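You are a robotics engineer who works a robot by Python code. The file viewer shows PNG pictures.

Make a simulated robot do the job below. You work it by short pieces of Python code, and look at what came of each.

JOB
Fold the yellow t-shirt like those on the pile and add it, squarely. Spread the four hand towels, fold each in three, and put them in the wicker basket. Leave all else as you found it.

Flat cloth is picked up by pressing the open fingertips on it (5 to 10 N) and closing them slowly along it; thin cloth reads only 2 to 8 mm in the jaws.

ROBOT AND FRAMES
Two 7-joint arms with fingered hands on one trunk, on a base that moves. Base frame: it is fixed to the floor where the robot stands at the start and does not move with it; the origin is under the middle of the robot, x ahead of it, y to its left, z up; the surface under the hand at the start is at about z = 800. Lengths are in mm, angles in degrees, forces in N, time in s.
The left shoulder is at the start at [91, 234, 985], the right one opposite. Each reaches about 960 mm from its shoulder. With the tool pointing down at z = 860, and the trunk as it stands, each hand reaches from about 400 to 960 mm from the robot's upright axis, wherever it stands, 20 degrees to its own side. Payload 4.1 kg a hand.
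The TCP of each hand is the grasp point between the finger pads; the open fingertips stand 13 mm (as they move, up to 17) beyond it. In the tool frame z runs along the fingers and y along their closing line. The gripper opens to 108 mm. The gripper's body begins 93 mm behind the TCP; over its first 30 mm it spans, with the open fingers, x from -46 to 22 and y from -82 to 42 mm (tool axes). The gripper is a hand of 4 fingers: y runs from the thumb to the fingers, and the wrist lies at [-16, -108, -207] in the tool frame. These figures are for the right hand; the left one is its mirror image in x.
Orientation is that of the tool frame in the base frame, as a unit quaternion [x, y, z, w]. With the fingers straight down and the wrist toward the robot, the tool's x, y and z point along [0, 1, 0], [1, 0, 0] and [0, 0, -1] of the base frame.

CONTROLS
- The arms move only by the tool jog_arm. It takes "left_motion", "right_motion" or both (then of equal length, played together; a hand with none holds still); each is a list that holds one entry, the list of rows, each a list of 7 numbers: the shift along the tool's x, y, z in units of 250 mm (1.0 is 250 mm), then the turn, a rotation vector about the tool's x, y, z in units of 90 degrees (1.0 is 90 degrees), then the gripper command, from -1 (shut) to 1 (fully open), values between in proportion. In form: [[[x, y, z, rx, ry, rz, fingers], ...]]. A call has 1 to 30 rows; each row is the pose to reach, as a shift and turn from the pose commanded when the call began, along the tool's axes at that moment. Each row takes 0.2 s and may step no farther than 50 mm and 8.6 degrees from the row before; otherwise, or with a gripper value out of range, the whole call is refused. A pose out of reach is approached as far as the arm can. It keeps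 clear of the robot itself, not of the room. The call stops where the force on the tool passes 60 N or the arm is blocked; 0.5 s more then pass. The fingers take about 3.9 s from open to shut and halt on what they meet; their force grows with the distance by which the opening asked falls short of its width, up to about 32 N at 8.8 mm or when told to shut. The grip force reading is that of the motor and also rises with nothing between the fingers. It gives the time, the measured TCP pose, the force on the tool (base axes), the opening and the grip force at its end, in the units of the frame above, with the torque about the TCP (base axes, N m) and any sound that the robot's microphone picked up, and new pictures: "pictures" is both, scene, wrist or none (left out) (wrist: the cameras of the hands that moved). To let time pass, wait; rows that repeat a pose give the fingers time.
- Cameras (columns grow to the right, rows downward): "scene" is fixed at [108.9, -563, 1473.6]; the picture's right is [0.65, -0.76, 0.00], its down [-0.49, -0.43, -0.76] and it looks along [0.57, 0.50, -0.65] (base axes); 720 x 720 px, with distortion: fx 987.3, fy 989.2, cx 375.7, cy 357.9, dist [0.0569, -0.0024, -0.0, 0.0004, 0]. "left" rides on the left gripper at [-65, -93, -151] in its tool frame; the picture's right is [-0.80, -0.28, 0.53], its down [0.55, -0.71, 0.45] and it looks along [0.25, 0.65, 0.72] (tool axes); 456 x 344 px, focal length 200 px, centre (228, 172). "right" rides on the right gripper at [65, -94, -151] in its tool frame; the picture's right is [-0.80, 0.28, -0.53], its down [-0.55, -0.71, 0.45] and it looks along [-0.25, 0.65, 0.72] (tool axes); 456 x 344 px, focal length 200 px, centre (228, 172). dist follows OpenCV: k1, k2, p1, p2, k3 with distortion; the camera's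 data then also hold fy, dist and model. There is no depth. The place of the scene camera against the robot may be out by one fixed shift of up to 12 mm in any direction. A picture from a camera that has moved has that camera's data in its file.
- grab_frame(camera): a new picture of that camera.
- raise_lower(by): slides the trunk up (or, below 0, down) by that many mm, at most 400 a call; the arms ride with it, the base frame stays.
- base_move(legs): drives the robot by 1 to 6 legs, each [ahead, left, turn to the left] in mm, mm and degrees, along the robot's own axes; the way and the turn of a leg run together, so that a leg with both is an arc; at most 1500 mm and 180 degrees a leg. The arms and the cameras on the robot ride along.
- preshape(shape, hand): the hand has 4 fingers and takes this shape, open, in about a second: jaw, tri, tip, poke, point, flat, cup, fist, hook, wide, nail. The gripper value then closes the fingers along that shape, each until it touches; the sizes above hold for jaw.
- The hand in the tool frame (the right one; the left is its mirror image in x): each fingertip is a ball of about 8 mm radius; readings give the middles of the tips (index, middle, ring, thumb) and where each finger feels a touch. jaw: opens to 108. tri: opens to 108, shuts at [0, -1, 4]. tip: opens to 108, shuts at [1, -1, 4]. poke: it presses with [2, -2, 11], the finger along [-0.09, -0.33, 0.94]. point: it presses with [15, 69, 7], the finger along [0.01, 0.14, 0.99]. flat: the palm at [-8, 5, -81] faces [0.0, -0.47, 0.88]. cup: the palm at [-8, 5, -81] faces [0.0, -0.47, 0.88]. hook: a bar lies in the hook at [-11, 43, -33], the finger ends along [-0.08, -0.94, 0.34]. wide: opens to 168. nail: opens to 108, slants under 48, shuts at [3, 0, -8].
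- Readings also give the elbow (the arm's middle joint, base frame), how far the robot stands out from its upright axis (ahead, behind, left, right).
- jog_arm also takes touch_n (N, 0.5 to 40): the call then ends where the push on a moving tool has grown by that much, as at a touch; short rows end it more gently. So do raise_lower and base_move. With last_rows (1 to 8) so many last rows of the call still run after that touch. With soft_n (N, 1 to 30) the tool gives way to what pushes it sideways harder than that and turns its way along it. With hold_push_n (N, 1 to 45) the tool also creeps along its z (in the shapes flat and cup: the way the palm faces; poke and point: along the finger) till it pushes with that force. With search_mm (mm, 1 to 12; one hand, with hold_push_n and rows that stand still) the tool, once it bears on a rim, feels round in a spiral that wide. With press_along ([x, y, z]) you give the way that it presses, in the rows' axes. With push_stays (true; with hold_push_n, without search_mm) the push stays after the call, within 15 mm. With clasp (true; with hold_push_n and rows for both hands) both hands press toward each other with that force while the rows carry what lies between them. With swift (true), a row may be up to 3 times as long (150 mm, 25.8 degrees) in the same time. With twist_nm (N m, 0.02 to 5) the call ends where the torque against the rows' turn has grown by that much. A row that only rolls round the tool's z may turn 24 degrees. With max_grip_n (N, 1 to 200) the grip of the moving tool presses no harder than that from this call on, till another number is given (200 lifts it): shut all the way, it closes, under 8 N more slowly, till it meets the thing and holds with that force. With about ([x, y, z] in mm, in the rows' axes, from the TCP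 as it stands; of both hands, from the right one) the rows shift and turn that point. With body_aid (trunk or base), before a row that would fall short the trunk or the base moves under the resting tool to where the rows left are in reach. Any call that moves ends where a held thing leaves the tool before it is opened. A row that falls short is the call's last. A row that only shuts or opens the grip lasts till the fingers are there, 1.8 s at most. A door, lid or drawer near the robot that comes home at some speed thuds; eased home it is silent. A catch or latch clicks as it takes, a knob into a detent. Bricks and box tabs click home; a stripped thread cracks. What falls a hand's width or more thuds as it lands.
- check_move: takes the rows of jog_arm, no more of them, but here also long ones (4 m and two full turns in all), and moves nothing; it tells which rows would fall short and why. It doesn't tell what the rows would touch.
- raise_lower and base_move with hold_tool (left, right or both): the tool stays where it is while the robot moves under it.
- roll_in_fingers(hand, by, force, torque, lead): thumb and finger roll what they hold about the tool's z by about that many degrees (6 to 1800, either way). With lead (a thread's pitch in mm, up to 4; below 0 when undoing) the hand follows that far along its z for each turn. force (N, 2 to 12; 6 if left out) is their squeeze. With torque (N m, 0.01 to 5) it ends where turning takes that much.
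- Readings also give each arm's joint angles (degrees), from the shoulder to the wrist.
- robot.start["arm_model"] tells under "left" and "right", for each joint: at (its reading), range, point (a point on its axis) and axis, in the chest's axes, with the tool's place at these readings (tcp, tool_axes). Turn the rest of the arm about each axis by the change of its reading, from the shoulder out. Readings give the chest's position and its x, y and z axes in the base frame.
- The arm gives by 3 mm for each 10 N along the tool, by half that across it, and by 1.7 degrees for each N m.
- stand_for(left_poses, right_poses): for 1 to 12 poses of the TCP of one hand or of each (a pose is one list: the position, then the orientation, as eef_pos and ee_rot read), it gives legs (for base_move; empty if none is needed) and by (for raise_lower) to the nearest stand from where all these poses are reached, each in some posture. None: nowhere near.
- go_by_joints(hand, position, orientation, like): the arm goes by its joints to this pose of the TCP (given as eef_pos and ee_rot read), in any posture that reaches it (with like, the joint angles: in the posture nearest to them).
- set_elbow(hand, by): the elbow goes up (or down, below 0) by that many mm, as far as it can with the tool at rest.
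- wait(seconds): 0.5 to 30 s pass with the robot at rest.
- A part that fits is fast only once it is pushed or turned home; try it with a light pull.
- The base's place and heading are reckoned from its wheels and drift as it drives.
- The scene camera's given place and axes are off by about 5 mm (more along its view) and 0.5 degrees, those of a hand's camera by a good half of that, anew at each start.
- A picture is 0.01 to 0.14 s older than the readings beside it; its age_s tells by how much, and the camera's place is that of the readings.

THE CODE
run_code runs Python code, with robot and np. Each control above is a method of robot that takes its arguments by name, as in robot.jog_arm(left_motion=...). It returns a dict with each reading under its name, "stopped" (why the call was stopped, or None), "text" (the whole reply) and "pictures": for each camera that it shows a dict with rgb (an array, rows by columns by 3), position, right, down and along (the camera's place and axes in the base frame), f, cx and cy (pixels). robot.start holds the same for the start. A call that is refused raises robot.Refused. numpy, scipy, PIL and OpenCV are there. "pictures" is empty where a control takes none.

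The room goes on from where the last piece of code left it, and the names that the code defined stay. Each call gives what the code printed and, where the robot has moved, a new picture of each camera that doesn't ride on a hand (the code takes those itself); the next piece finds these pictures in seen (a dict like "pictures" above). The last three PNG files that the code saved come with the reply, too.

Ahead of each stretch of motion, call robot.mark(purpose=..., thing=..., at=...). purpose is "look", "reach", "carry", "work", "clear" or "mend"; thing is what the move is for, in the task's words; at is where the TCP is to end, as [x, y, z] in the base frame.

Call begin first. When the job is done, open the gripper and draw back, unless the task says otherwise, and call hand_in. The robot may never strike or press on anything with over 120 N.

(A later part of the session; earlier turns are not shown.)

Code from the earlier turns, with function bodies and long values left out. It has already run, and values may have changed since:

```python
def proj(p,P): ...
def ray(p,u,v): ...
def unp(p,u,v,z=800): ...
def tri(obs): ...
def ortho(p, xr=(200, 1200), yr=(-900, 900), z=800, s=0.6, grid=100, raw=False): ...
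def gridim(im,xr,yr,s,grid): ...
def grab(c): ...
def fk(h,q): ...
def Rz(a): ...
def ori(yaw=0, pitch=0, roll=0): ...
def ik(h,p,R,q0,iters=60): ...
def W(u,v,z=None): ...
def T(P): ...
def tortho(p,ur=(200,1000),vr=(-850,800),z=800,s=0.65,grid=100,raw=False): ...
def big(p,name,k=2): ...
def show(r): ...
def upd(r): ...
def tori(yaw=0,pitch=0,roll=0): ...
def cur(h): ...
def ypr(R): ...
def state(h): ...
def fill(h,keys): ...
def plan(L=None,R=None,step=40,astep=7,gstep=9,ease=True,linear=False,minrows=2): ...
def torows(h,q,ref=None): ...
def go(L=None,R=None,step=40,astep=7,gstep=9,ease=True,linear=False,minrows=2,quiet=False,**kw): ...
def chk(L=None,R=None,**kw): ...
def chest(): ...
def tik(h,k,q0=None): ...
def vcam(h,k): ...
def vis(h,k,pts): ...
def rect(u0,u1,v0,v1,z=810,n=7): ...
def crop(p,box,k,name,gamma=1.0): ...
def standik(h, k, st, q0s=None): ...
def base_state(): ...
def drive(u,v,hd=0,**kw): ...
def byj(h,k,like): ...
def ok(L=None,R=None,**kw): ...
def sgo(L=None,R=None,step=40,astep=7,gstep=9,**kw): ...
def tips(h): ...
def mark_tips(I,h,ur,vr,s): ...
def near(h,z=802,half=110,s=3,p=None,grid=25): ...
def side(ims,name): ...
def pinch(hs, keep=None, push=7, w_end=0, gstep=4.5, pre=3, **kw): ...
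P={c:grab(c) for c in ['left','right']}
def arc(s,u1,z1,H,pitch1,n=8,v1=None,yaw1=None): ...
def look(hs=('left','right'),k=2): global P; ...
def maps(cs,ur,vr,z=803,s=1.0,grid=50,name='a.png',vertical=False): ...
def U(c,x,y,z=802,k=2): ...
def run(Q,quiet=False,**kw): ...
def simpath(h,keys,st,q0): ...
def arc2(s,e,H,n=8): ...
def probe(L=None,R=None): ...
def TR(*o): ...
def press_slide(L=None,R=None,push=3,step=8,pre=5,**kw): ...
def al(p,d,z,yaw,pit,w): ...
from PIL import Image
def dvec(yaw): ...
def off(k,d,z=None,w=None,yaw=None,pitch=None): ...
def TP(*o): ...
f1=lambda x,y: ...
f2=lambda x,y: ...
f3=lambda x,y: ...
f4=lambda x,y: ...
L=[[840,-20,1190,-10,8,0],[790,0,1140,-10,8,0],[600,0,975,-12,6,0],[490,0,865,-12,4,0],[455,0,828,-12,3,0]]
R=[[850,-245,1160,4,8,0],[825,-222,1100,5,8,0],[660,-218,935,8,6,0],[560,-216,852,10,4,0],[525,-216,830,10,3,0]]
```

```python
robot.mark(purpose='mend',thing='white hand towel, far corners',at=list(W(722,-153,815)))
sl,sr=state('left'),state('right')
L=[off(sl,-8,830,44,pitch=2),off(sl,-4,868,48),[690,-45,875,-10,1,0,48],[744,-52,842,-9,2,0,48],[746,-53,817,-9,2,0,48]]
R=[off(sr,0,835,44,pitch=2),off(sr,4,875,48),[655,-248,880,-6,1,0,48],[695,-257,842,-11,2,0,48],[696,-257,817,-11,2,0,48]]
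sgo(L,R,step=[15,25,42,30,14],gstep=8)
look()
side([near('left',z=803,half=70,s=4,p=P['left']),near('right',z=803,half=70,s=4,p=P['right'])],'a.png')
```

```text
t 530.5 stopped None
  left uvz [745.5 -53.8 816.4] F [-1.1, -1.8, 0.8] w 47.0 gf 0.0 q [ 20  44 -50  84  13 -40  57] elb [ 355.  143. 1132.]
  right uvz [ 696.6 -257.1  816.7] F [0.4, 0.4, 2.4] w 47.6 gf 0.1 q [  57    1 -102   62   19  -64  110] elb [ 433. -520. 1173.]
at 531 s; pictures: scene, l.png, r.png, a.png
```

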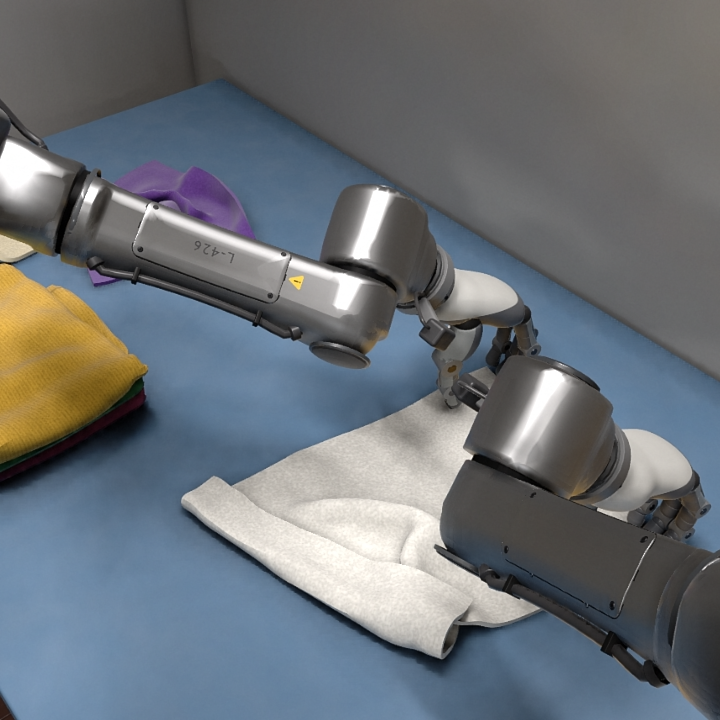

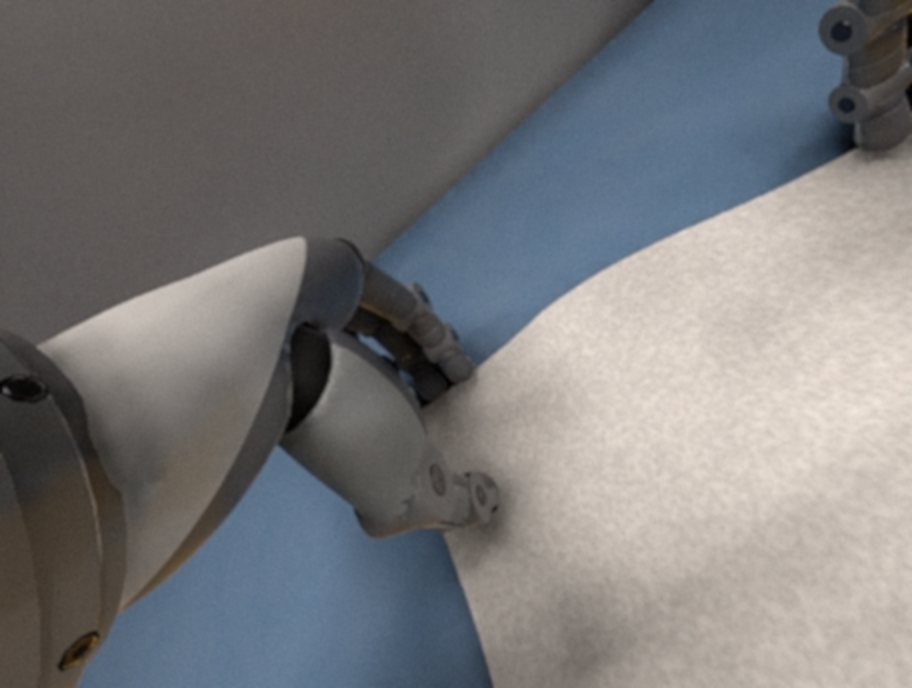

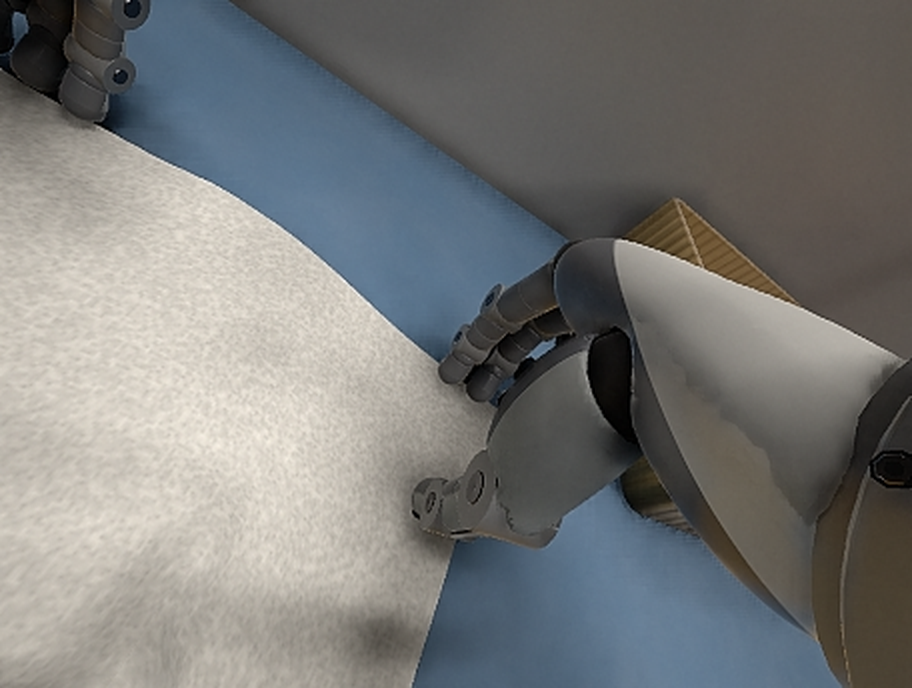

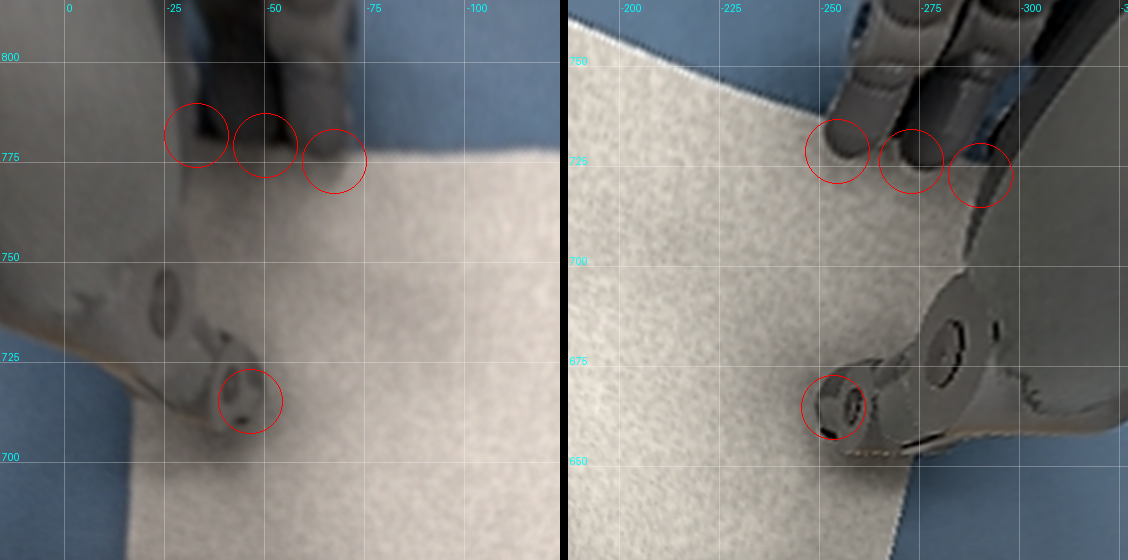

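```python
go([[739,-53,817.5,-7,2,0,48]],None,step=10,quiet=True)
r=pinch(['left','right'],keep={'left':0,'right':0},push=8,pre=2,max_grip_n=19)
sl,sr=state('left'),state('right'); print(sl.round(),sr.round())
L=[off(sl,0,845),[720,-60,950,-9,4,0],[760,-78,1110,-9,6,0],[815,-88,1195,-9,8,0]]
R=[off(sr,2,845),[700,-272,950,-5,4,0],[755,-294,1110,0,6,0],[815,-305,1195,3,8,0]]
sgo(L,R,step=[13,26,35,30])
look()
```

```text
t 537.5 stopped None
  left uvz [740.6 -53.2 813.7] F [0.5, -1.8, 7.7] w 10.4 gf 19.1 q [ 18  43 -49  84   9 -41  59] elb [ 345.  140. 1123.]
  right uvz [ 696.2 -256.4  814.7] F [0.0, 0.6, 7.2] w 7.8 gf 19.1 q [  57    1 -102   61   19  -63  110] elb [ 431. -518. 1171.]
['left_fingertips: [[-8.2, 12.2, 3.9], [10.3, 12.7, 4.5], [26.8, 9.0, -0.2], [-2.1, -4.2, 1.5]]', 'right_fingertips: [[8.2, 11.6, 4.2], [-8.7, 10.4, 2.7], [-27.0, 7.2, 0.7], [1.7, -6.7, 0.5]]']
[741. -53. 814.  -7.   3.  -0.   0.] [ 696. -256.  815.  -11.    2.    0.    0.]
t 541.2 stopped None
  left uvz [ 818.4  -88.1 1194.8] F [-0.7, -3.8, -0.5] w 3.1 gf 18.8 q [ 45  61 -40 113  42 -73  54] elb [ 452.  184. 1297.]
  right uvz [ 817.4 -304.9 1197.1] F [0.6, 2.2, -0.2] w 4.5 gf 19.3 q [ 87  25 -82  90  44 -70  83] elb [ 507. -626. 1402.]
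at 541 s; pictures: scene, l.png, r.png
```

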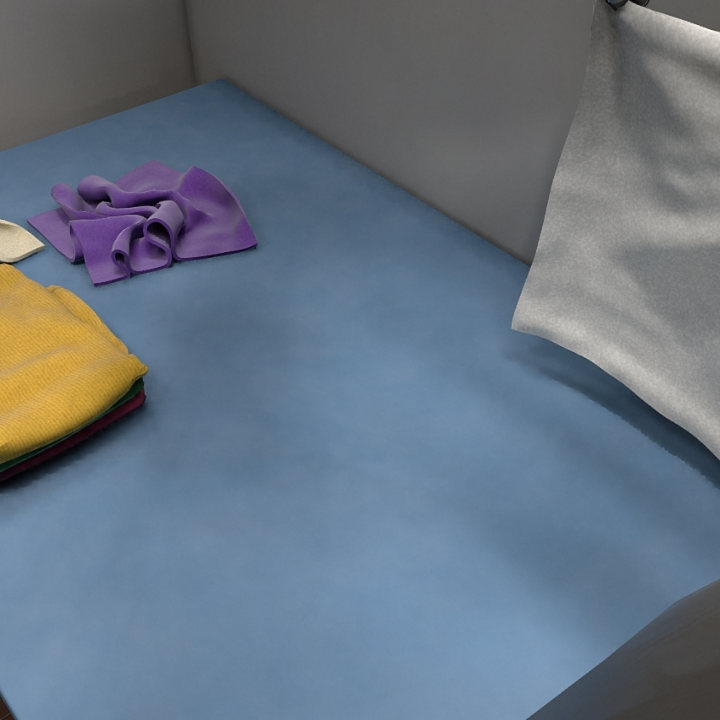

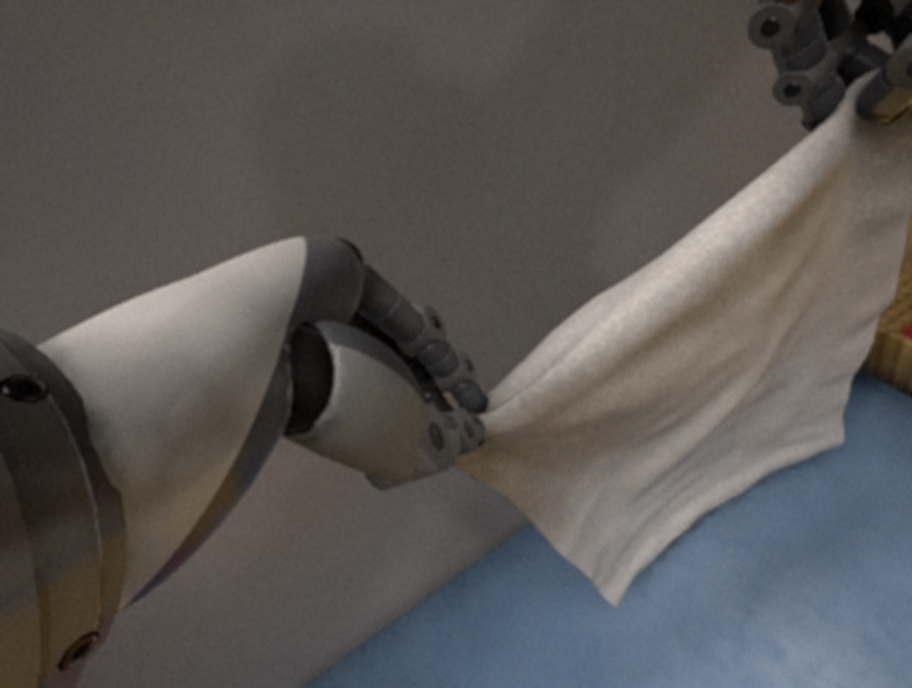

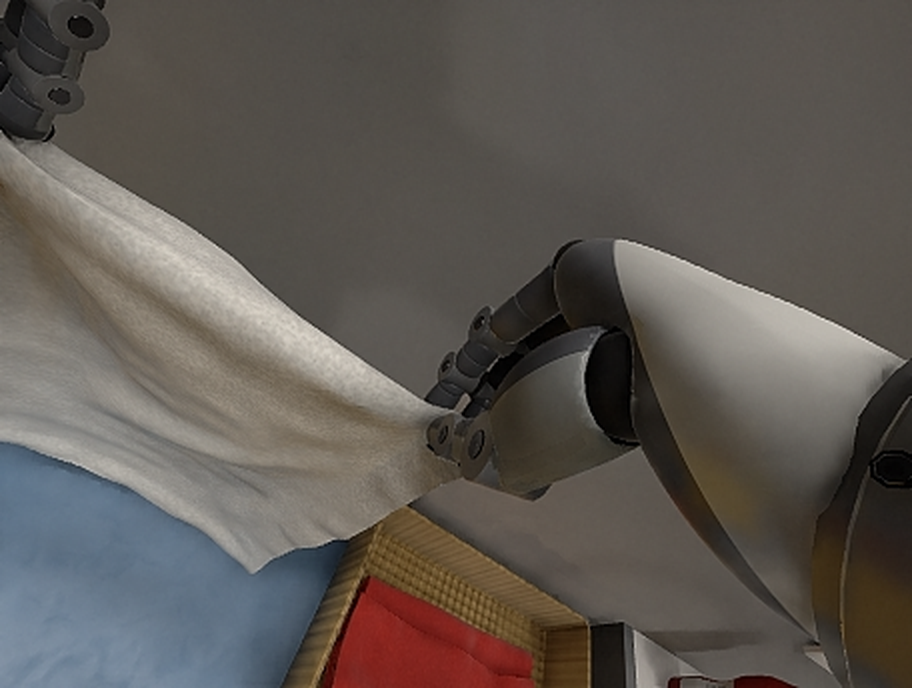

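```python
print(TR(('left',615,605),('scene',512,328)),TR(('left',843,442),('right',253,573)))
robot.mark(purpose='work',thing='white hand towel: lay it out flat',at=list(W(445,-195,826)))
L=[[855,-86,1180,-9,8,0],[825,-85,1150,-9,8,0],[770,-85,1115,-9,8,0],[590,-85,965,-8,6,0],[480,-85,860,-7,4,0],[440,-85,826,-6,3,0]]
R=[[855,-302,1180,3,8,0],[825,-301,1150,3,8,0],[770,-301,1115,3,8,0],[590,-301,965,3,6,0],[480,-301,860,2,4,0],[440,-301,826,1,3,0]]
sgo(L,R,step=[22,24,30,35,30,18])
look()
maps(['scene','left','right'],(380,880),(-400,-20),s=1.3,z=803)
```

```text
(array([812., -30., 836.]), array([1.4, 1.4])) (array([ 819., -307.,  824.]), array([1.3, 1.3]))
t 546.2 stopped None
  left uvz [437.6 -84.9 826.2] F [-0.5, -2.9, 0.2] w 2.0 gf 19.6 q [-16  48 -52 119 -28 -54  78] elb [ 130.  200. 1129.]
  right uvz [ 439.3 -300.2  824.1] F [1.2, 3.0, 0.4] w 3.6 gf 18.5 q [  44   17 -114  106   -6  -88  118] elb [ 371. -639. 1121.]
at 546 s; pictures: scene, l.png, r.png, a.png
```

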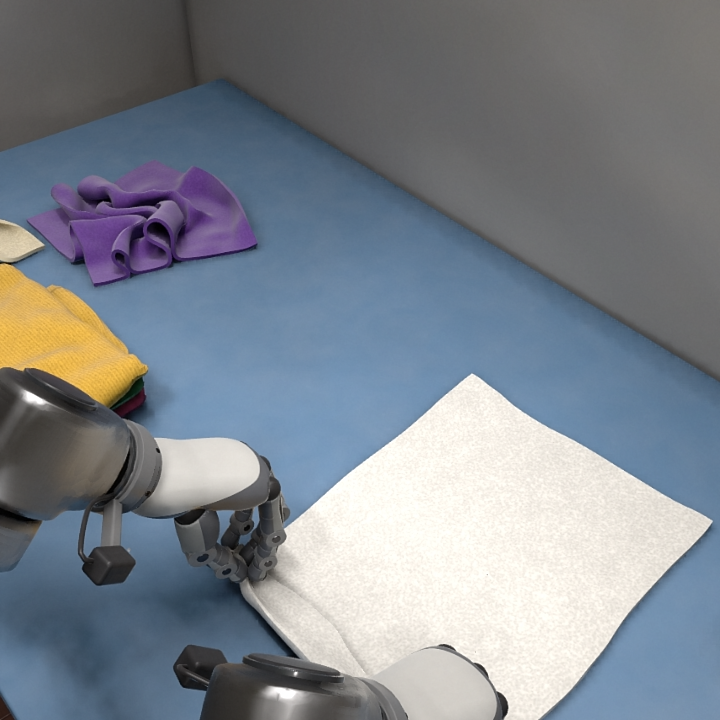

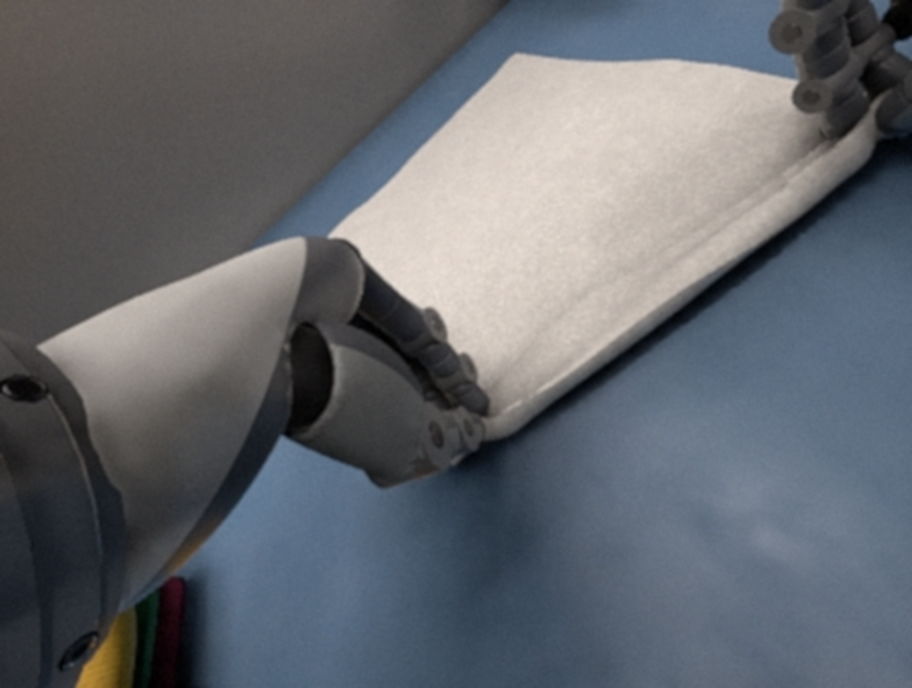

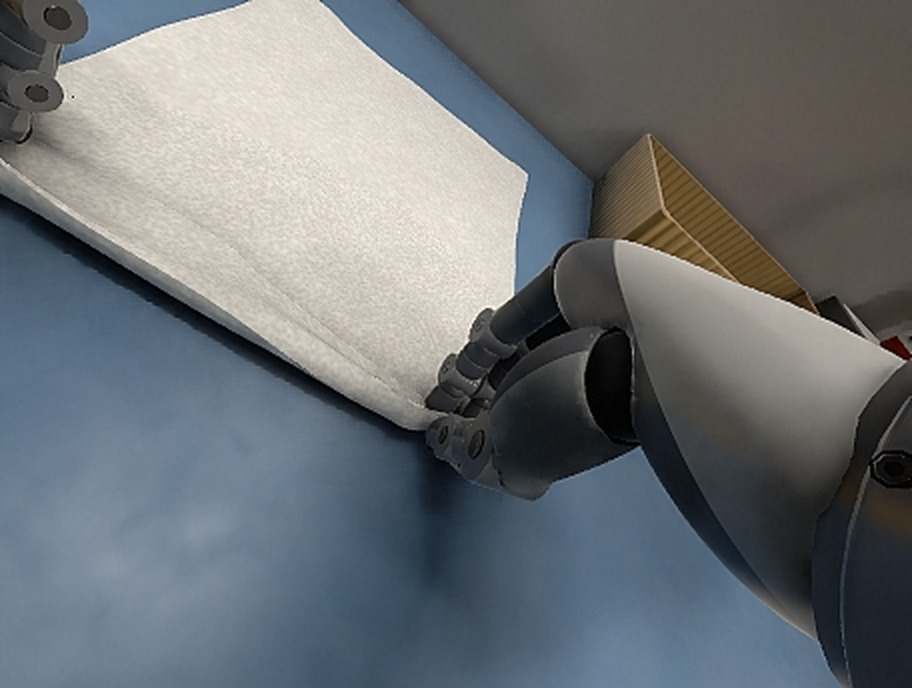

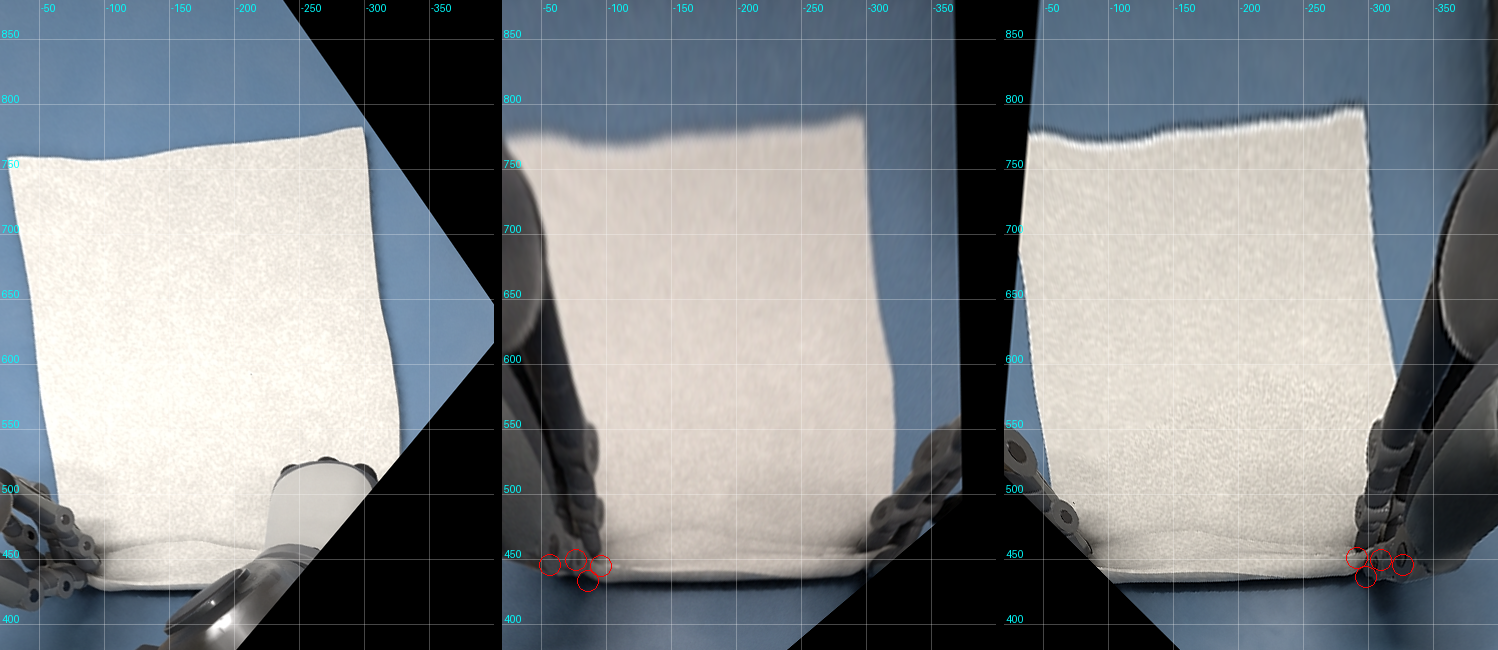

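```python
robot.mark(purpose='work',thing='white hand towel: fold the near third over',at=list(W(592,-180,830)))
sl,sr=state('left'),state('right')
L=arc2(sl,[579,-73,830,0,-6,0],42); R=arc2(sr,[604,-288,830,7,-6,0],44)
sgo(L,R,step=17)
look(); maps(['scene','left','right'],(430,830),(-400,0),s=1.3,z=808)
```

```text
t 549.3 stopped None
  left uvz [578.7 -73.4 829.6] F [-1.4, -4.5, 2.2] w 0.0 gf 19.1 q [  4  47 -50 111   3 -62  70] elb [ 261.  181. 1121.]
  right uvz [ 603.5 -288.2  830.3] F [-1.2, 4.1, 1.5] w 3.4 gf 18.9 q [  57   16 -103   88   19  -62  100] elb [ 437. -616. 1187.]
at 549 s; pictures: scene, l.png, r.png, a.png
```

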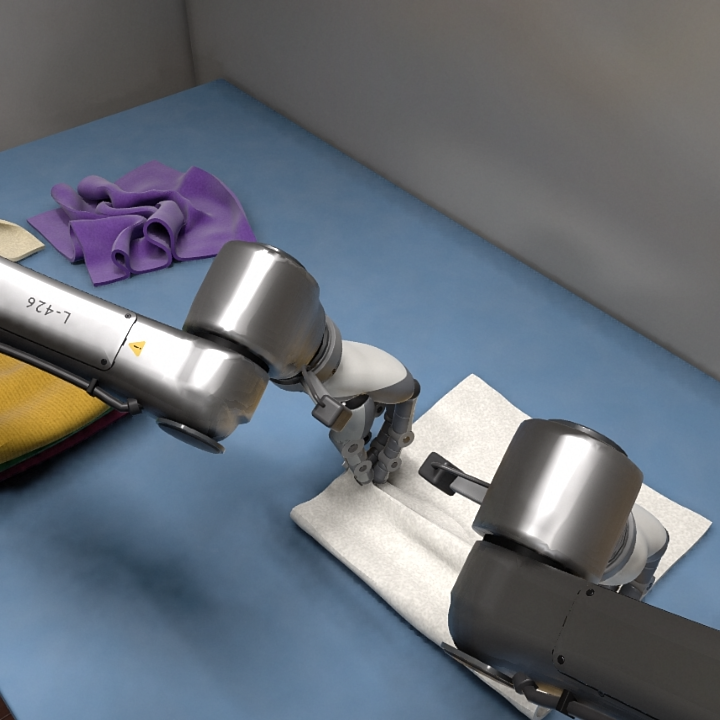

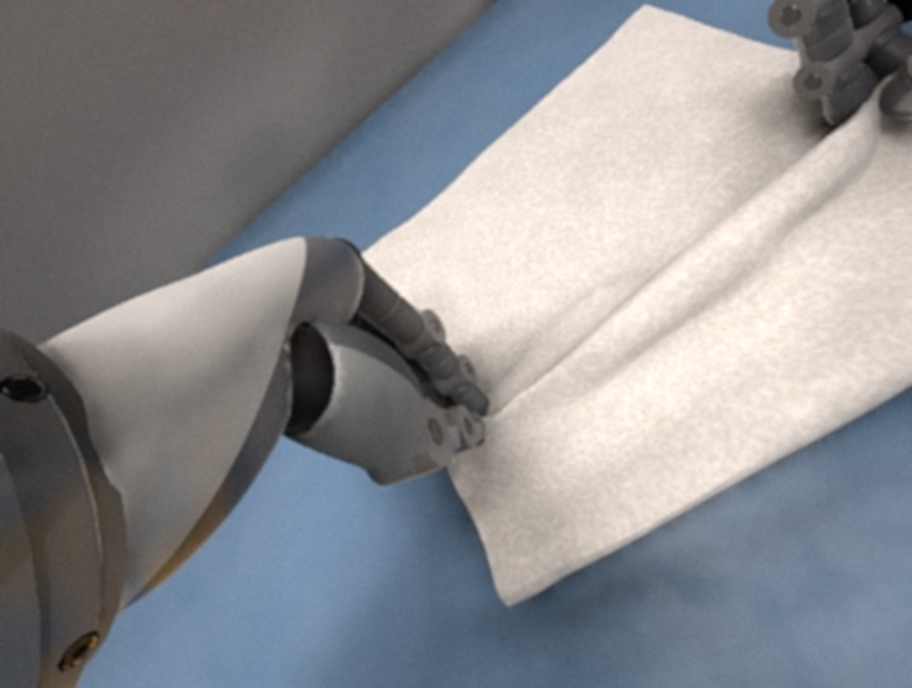

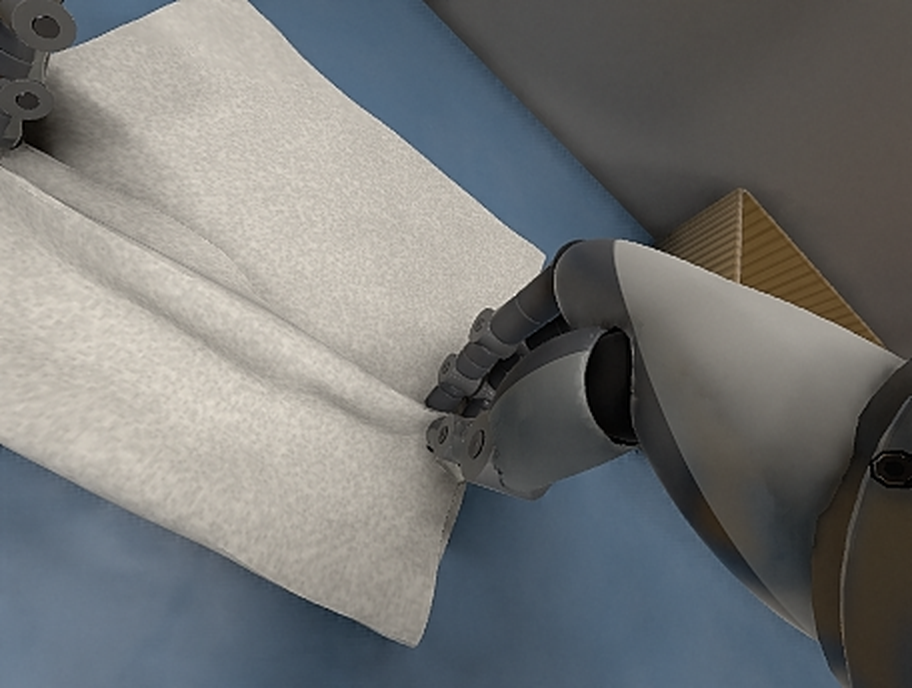

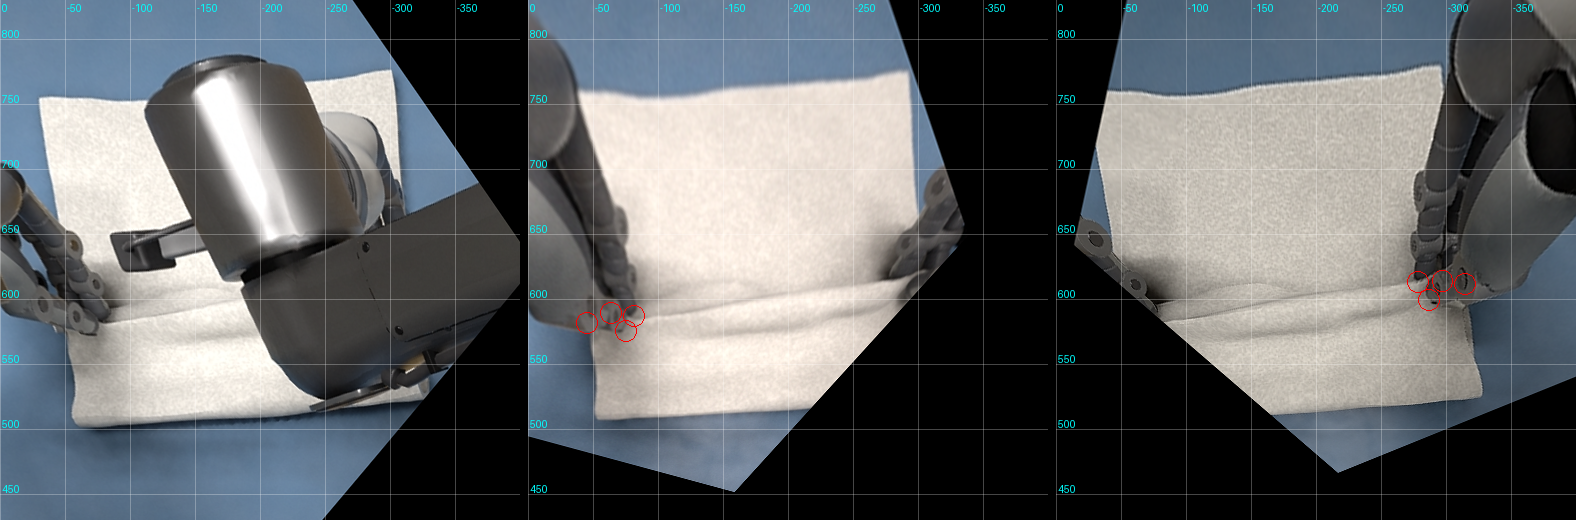

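```python
robot.mark(purpose='reach',thing='white hand towel, far corners',at=list(W(738,-163,815)))
sl,sr=state('left'),state('right')
L=[off(sl,18,825,40,pitch=3),off(sl,62,824,46,pitch=6),off(sl,85,850,48,pitch=2),[700,-56,872,0,-4,0,48]]
R=[off(sr,18,825,40,pitch=3),off(sr,62,824,46,pitch=6),off(sr,85,850,48,pitch=2),[720,-274,872,6,-4,0,48]]
sgo(L,R,step=[14,16,22,25],gstep=8)
look(); maps(['scene','left','right'],(480,830),(-380,0),s=1.4,z=803)
```

```text
t 552.4 stopped None
  left uvz [700.2 -54.6 872.1] F [0.3, -0.7, 0.3] w 47.0 gf 0.1 q [ 18  49 -48 101  16 -60  65] elb [ 345.  170. 1150.]
  right uvz [ 720.5 -274.4  871.7] F [-1.0, 1.5, 0.0] w 48.2 gf 0.0 q [ 65  10 -99  72  30 -54  90] elb [ 467. -571. 1226.]
at 552 s; pictures: scene, l.png, r.png, a.png
```

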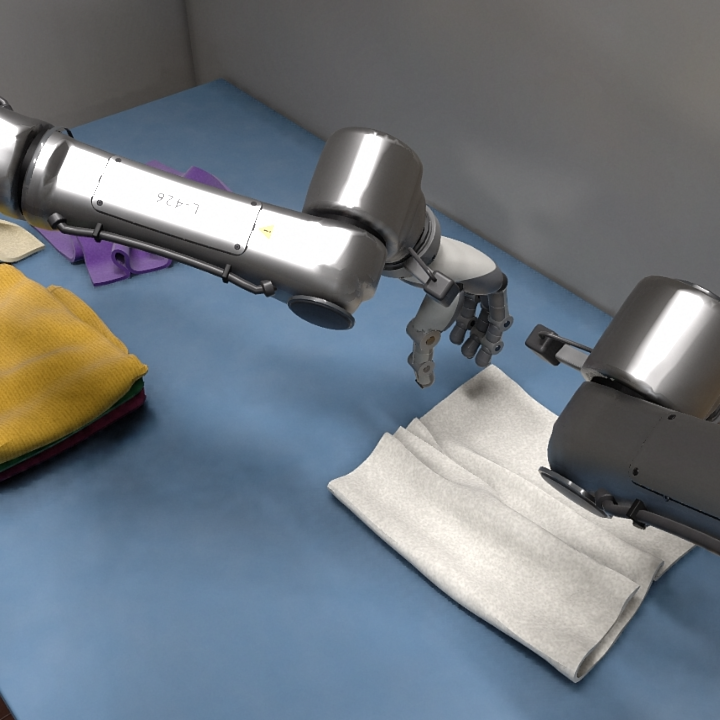

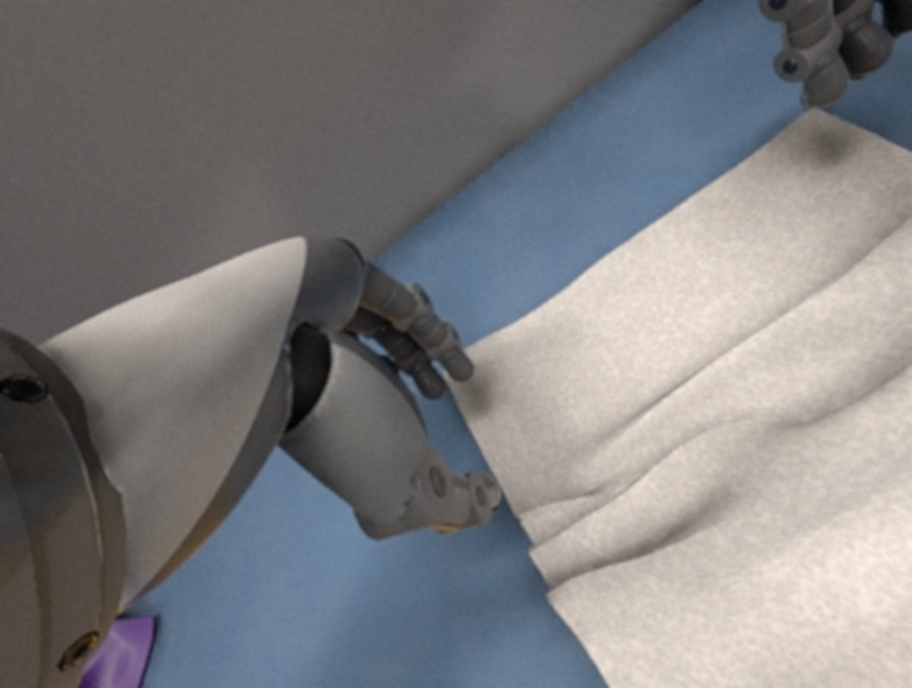

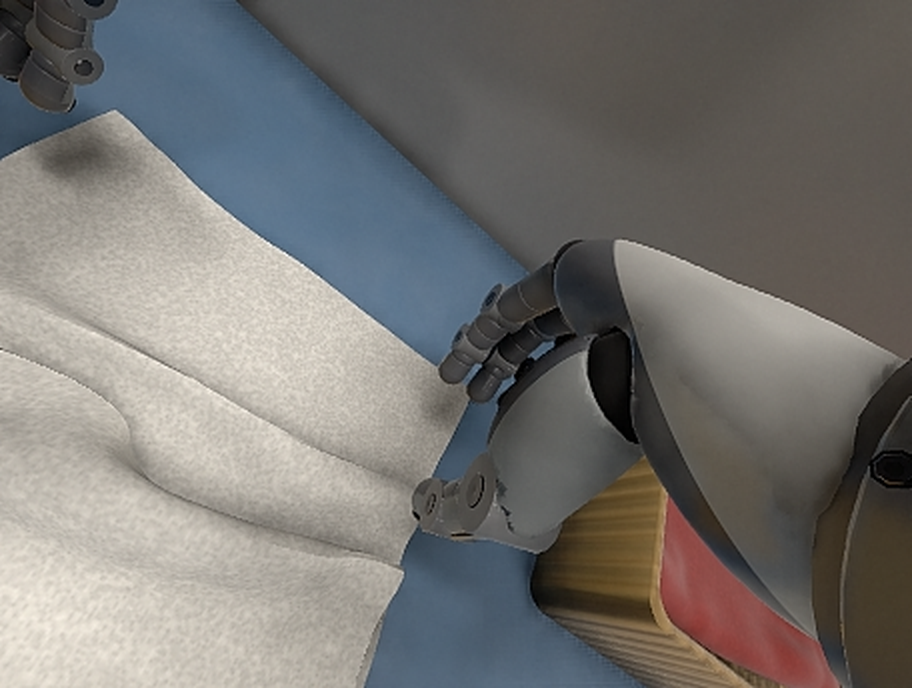

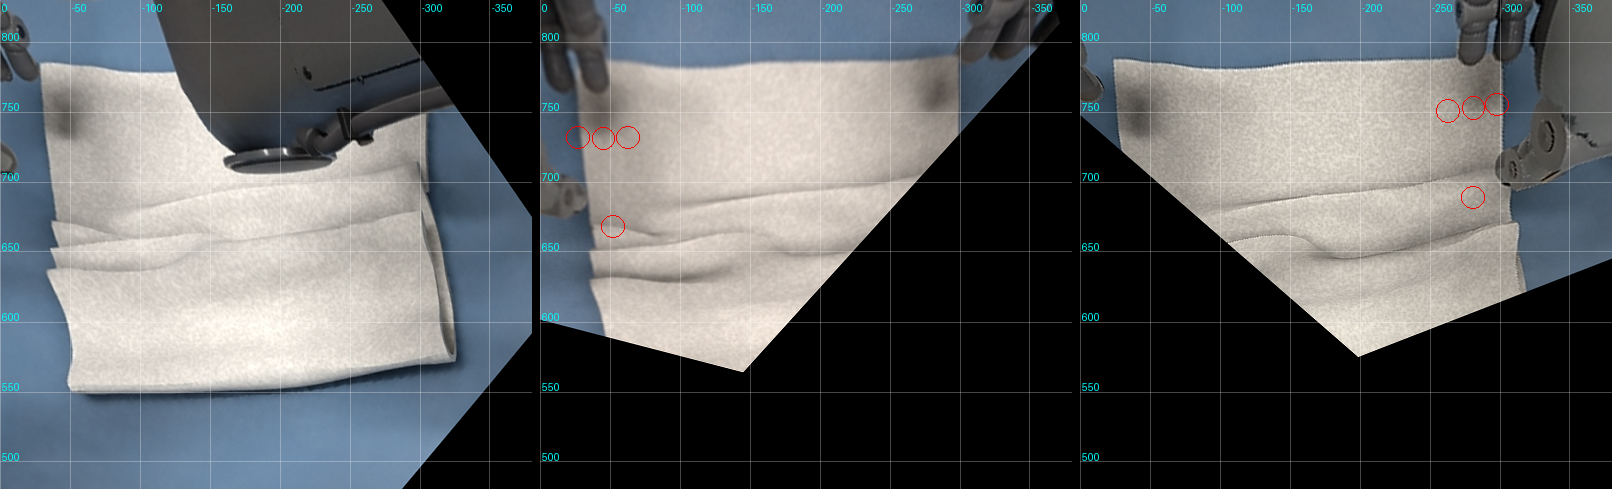

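```python
crop(P['scene'],(310,350,720,700),3,'a.png',2.0); crop(P['scene'],(560,520,720,700),6,'b.png',2.0); crop(P['scene'],(320,390,480,520),6,'c.png',2.0)
```

```text
at 552 s; pictures: a.png, b.png, c.png
```

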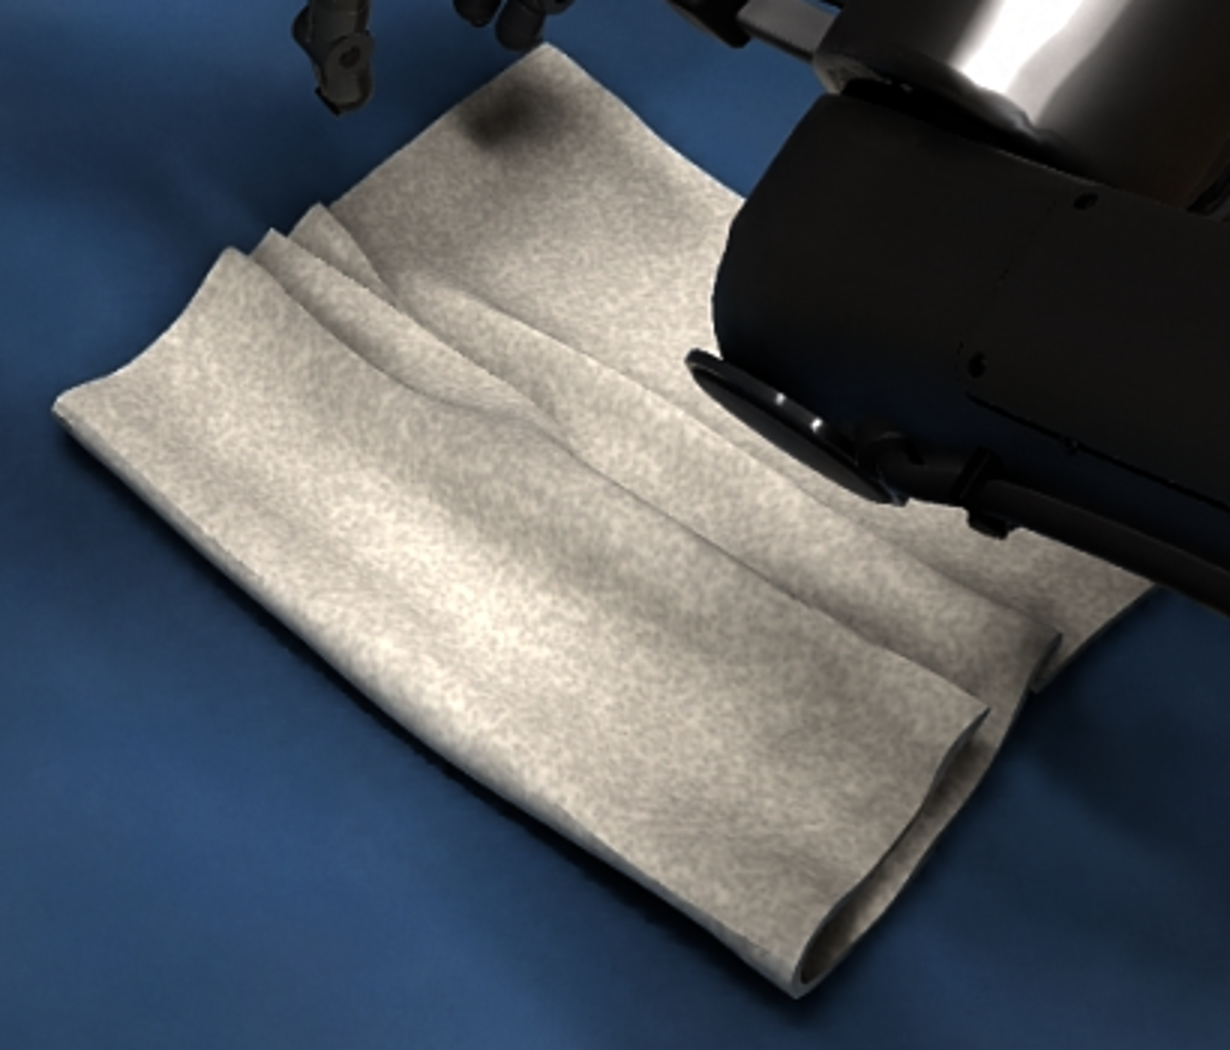

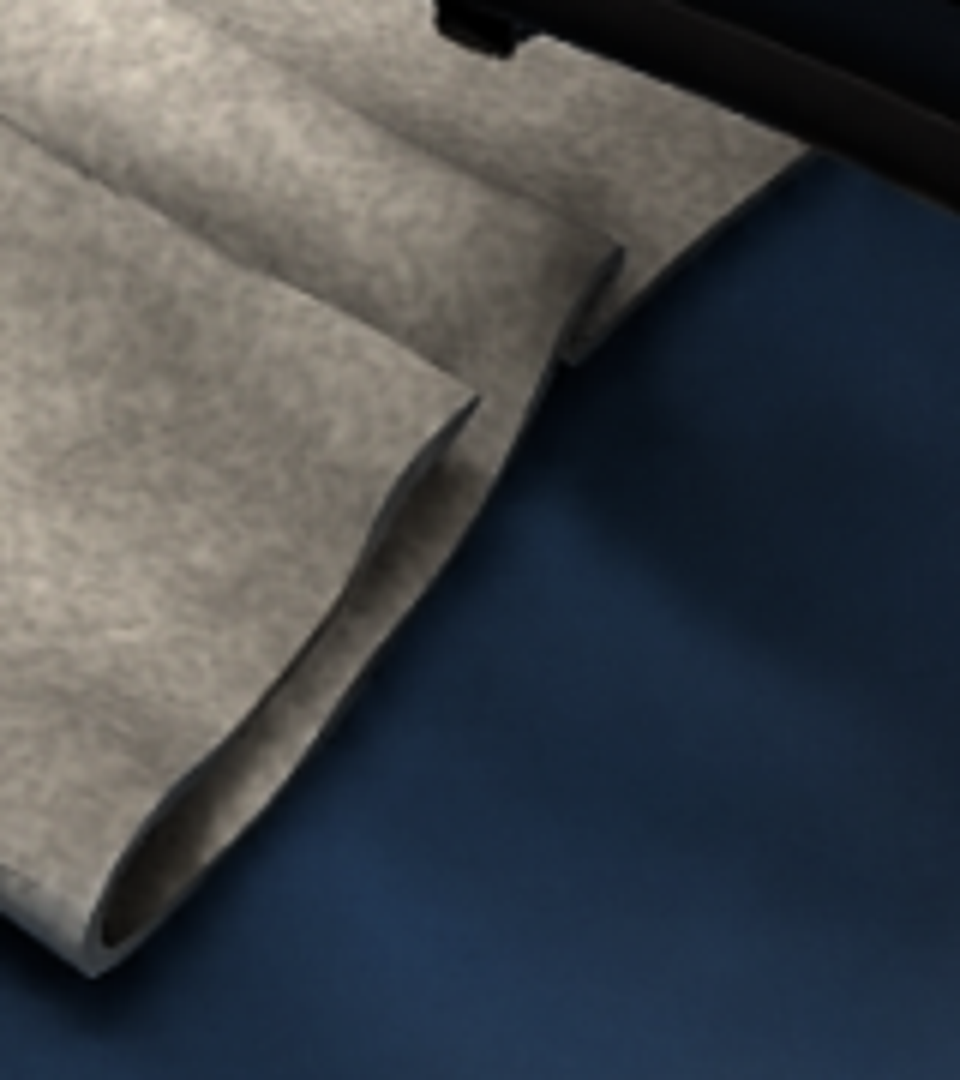

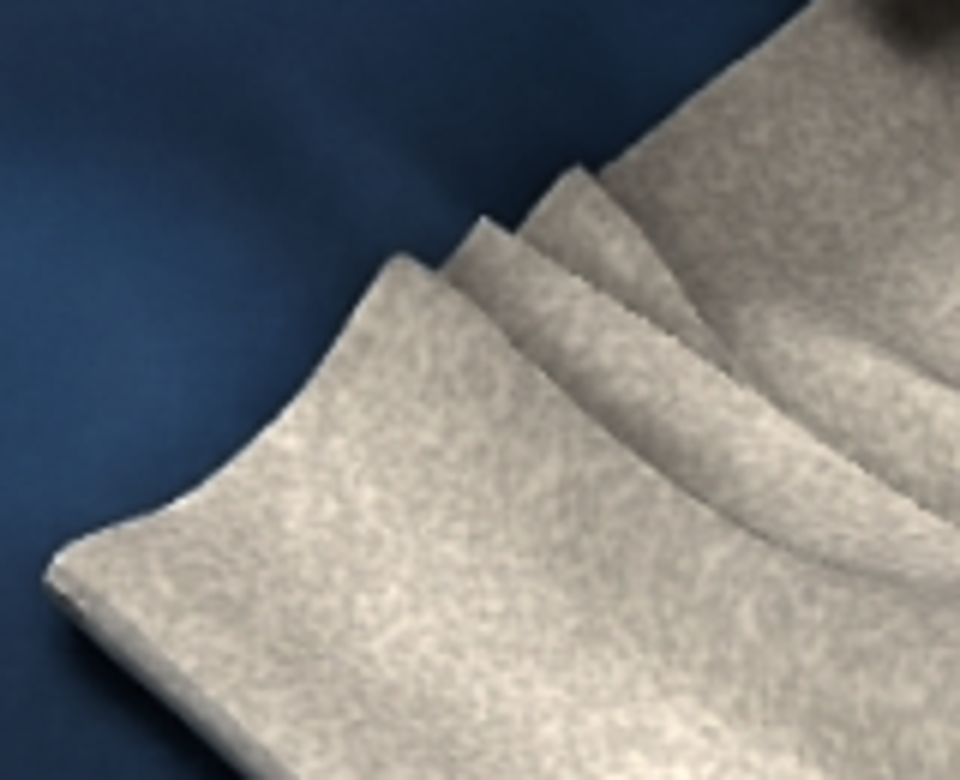

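```python
robot.mark(purpose='mend',thing='white hand towel: hang it open and lay it out again',at=list(W(445,-195,826)))
L=[[744,-51,842,-2,1,0,48],[747,-51,817,-2,2,0,48]]
R=[[747,-275,842,2,1,0,48],[749,-275,817,1,2,0,48]]
sgo(L,R,step=[28,14])
r=pinch(['left','right'],keep={'left':0,'right':0},push=8,pre=3,max_grip_n=19)
sl,sr=state('left'),state('right'); print(sl.round(),sr.round())
L=[off(sl,-2,845),[725,-58,950,-4,4,0],[770,-76,1110,-5,6,0],[830,-86,1195,-5,8,0]]
R=[off(sr,-2,845),[727,-281,950,1,4,0],[770,-298,1110,1,6,0],[830,-308,1195,1,8,0]]
sgo(L,R,step=[13,26,35,30])
look()
```

```text
t 553.9 stopped None
  left uvz [747.  -52.  816.3] F [-0.5, 0.4, 1.9] w 47.3 gf 0.2 q [ 19  42 -48  84   9 -45  63] elb [ 351.  134. 1122.]
  right uvz [ 749.1 -274.6  816.7] F [0.3, 0.7, 1.2] w 48.2 gf 0.0 q [  59    2 -101   53   21  -47   97] elb [ 441. -527. 1183.]
t 560.4 stopped None
  left uvz [747.8 -51.6 813.5] F [-1.1, -1.5, 8.3] w 11.5 gf 18.9 q [ 19  42 -48  83   8 -44  63] elb [ 350.  131. 1119.]
  right uvz [ 750.  -274.4  814. ] F [0.2, -0.3, 10.0] w 10.9 gf 19.0 q [  58    2 -101   51   20  -46   97] elb [ 438. -523. 1179.]
['left_fingertips: [[-8.4, 11.6, 2.8], [10.2, 14.5, 3.5], [26.8, 9.2, -0.2], [-1.5, -6.5, 1.6]]', 'right_fingertips: [[7.9, 11.0, 3.9], [-9.2, 13.1, 2.9], [-26.5, 9.8, 0.2], [0.8, -6.5, 1.1]]']
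[748. -52. 814.  -2.   2.  -0.   0.] [ 750. -274.  814.    1.    2.    0.    0.]
t 564.8 stopped None
  left uvz [ 831.2  -86.5 1194.7] F [-1.6, -1.5, -0.9] w 9.8 gf 19.3 q [ 46  59 -39 110  39 -76  55] elb [ 460.  171. 1288.]
  right uvz [ 831.5 -309.4 1195.2] F [0.3, 0.4, 0.6] w 4.5 gf 19.3 q [ 87  24 -83  86  44 -68  83] elb [ 509. -619. 1403.]
at 565 s; pictures: scene, l.png, r.png
```

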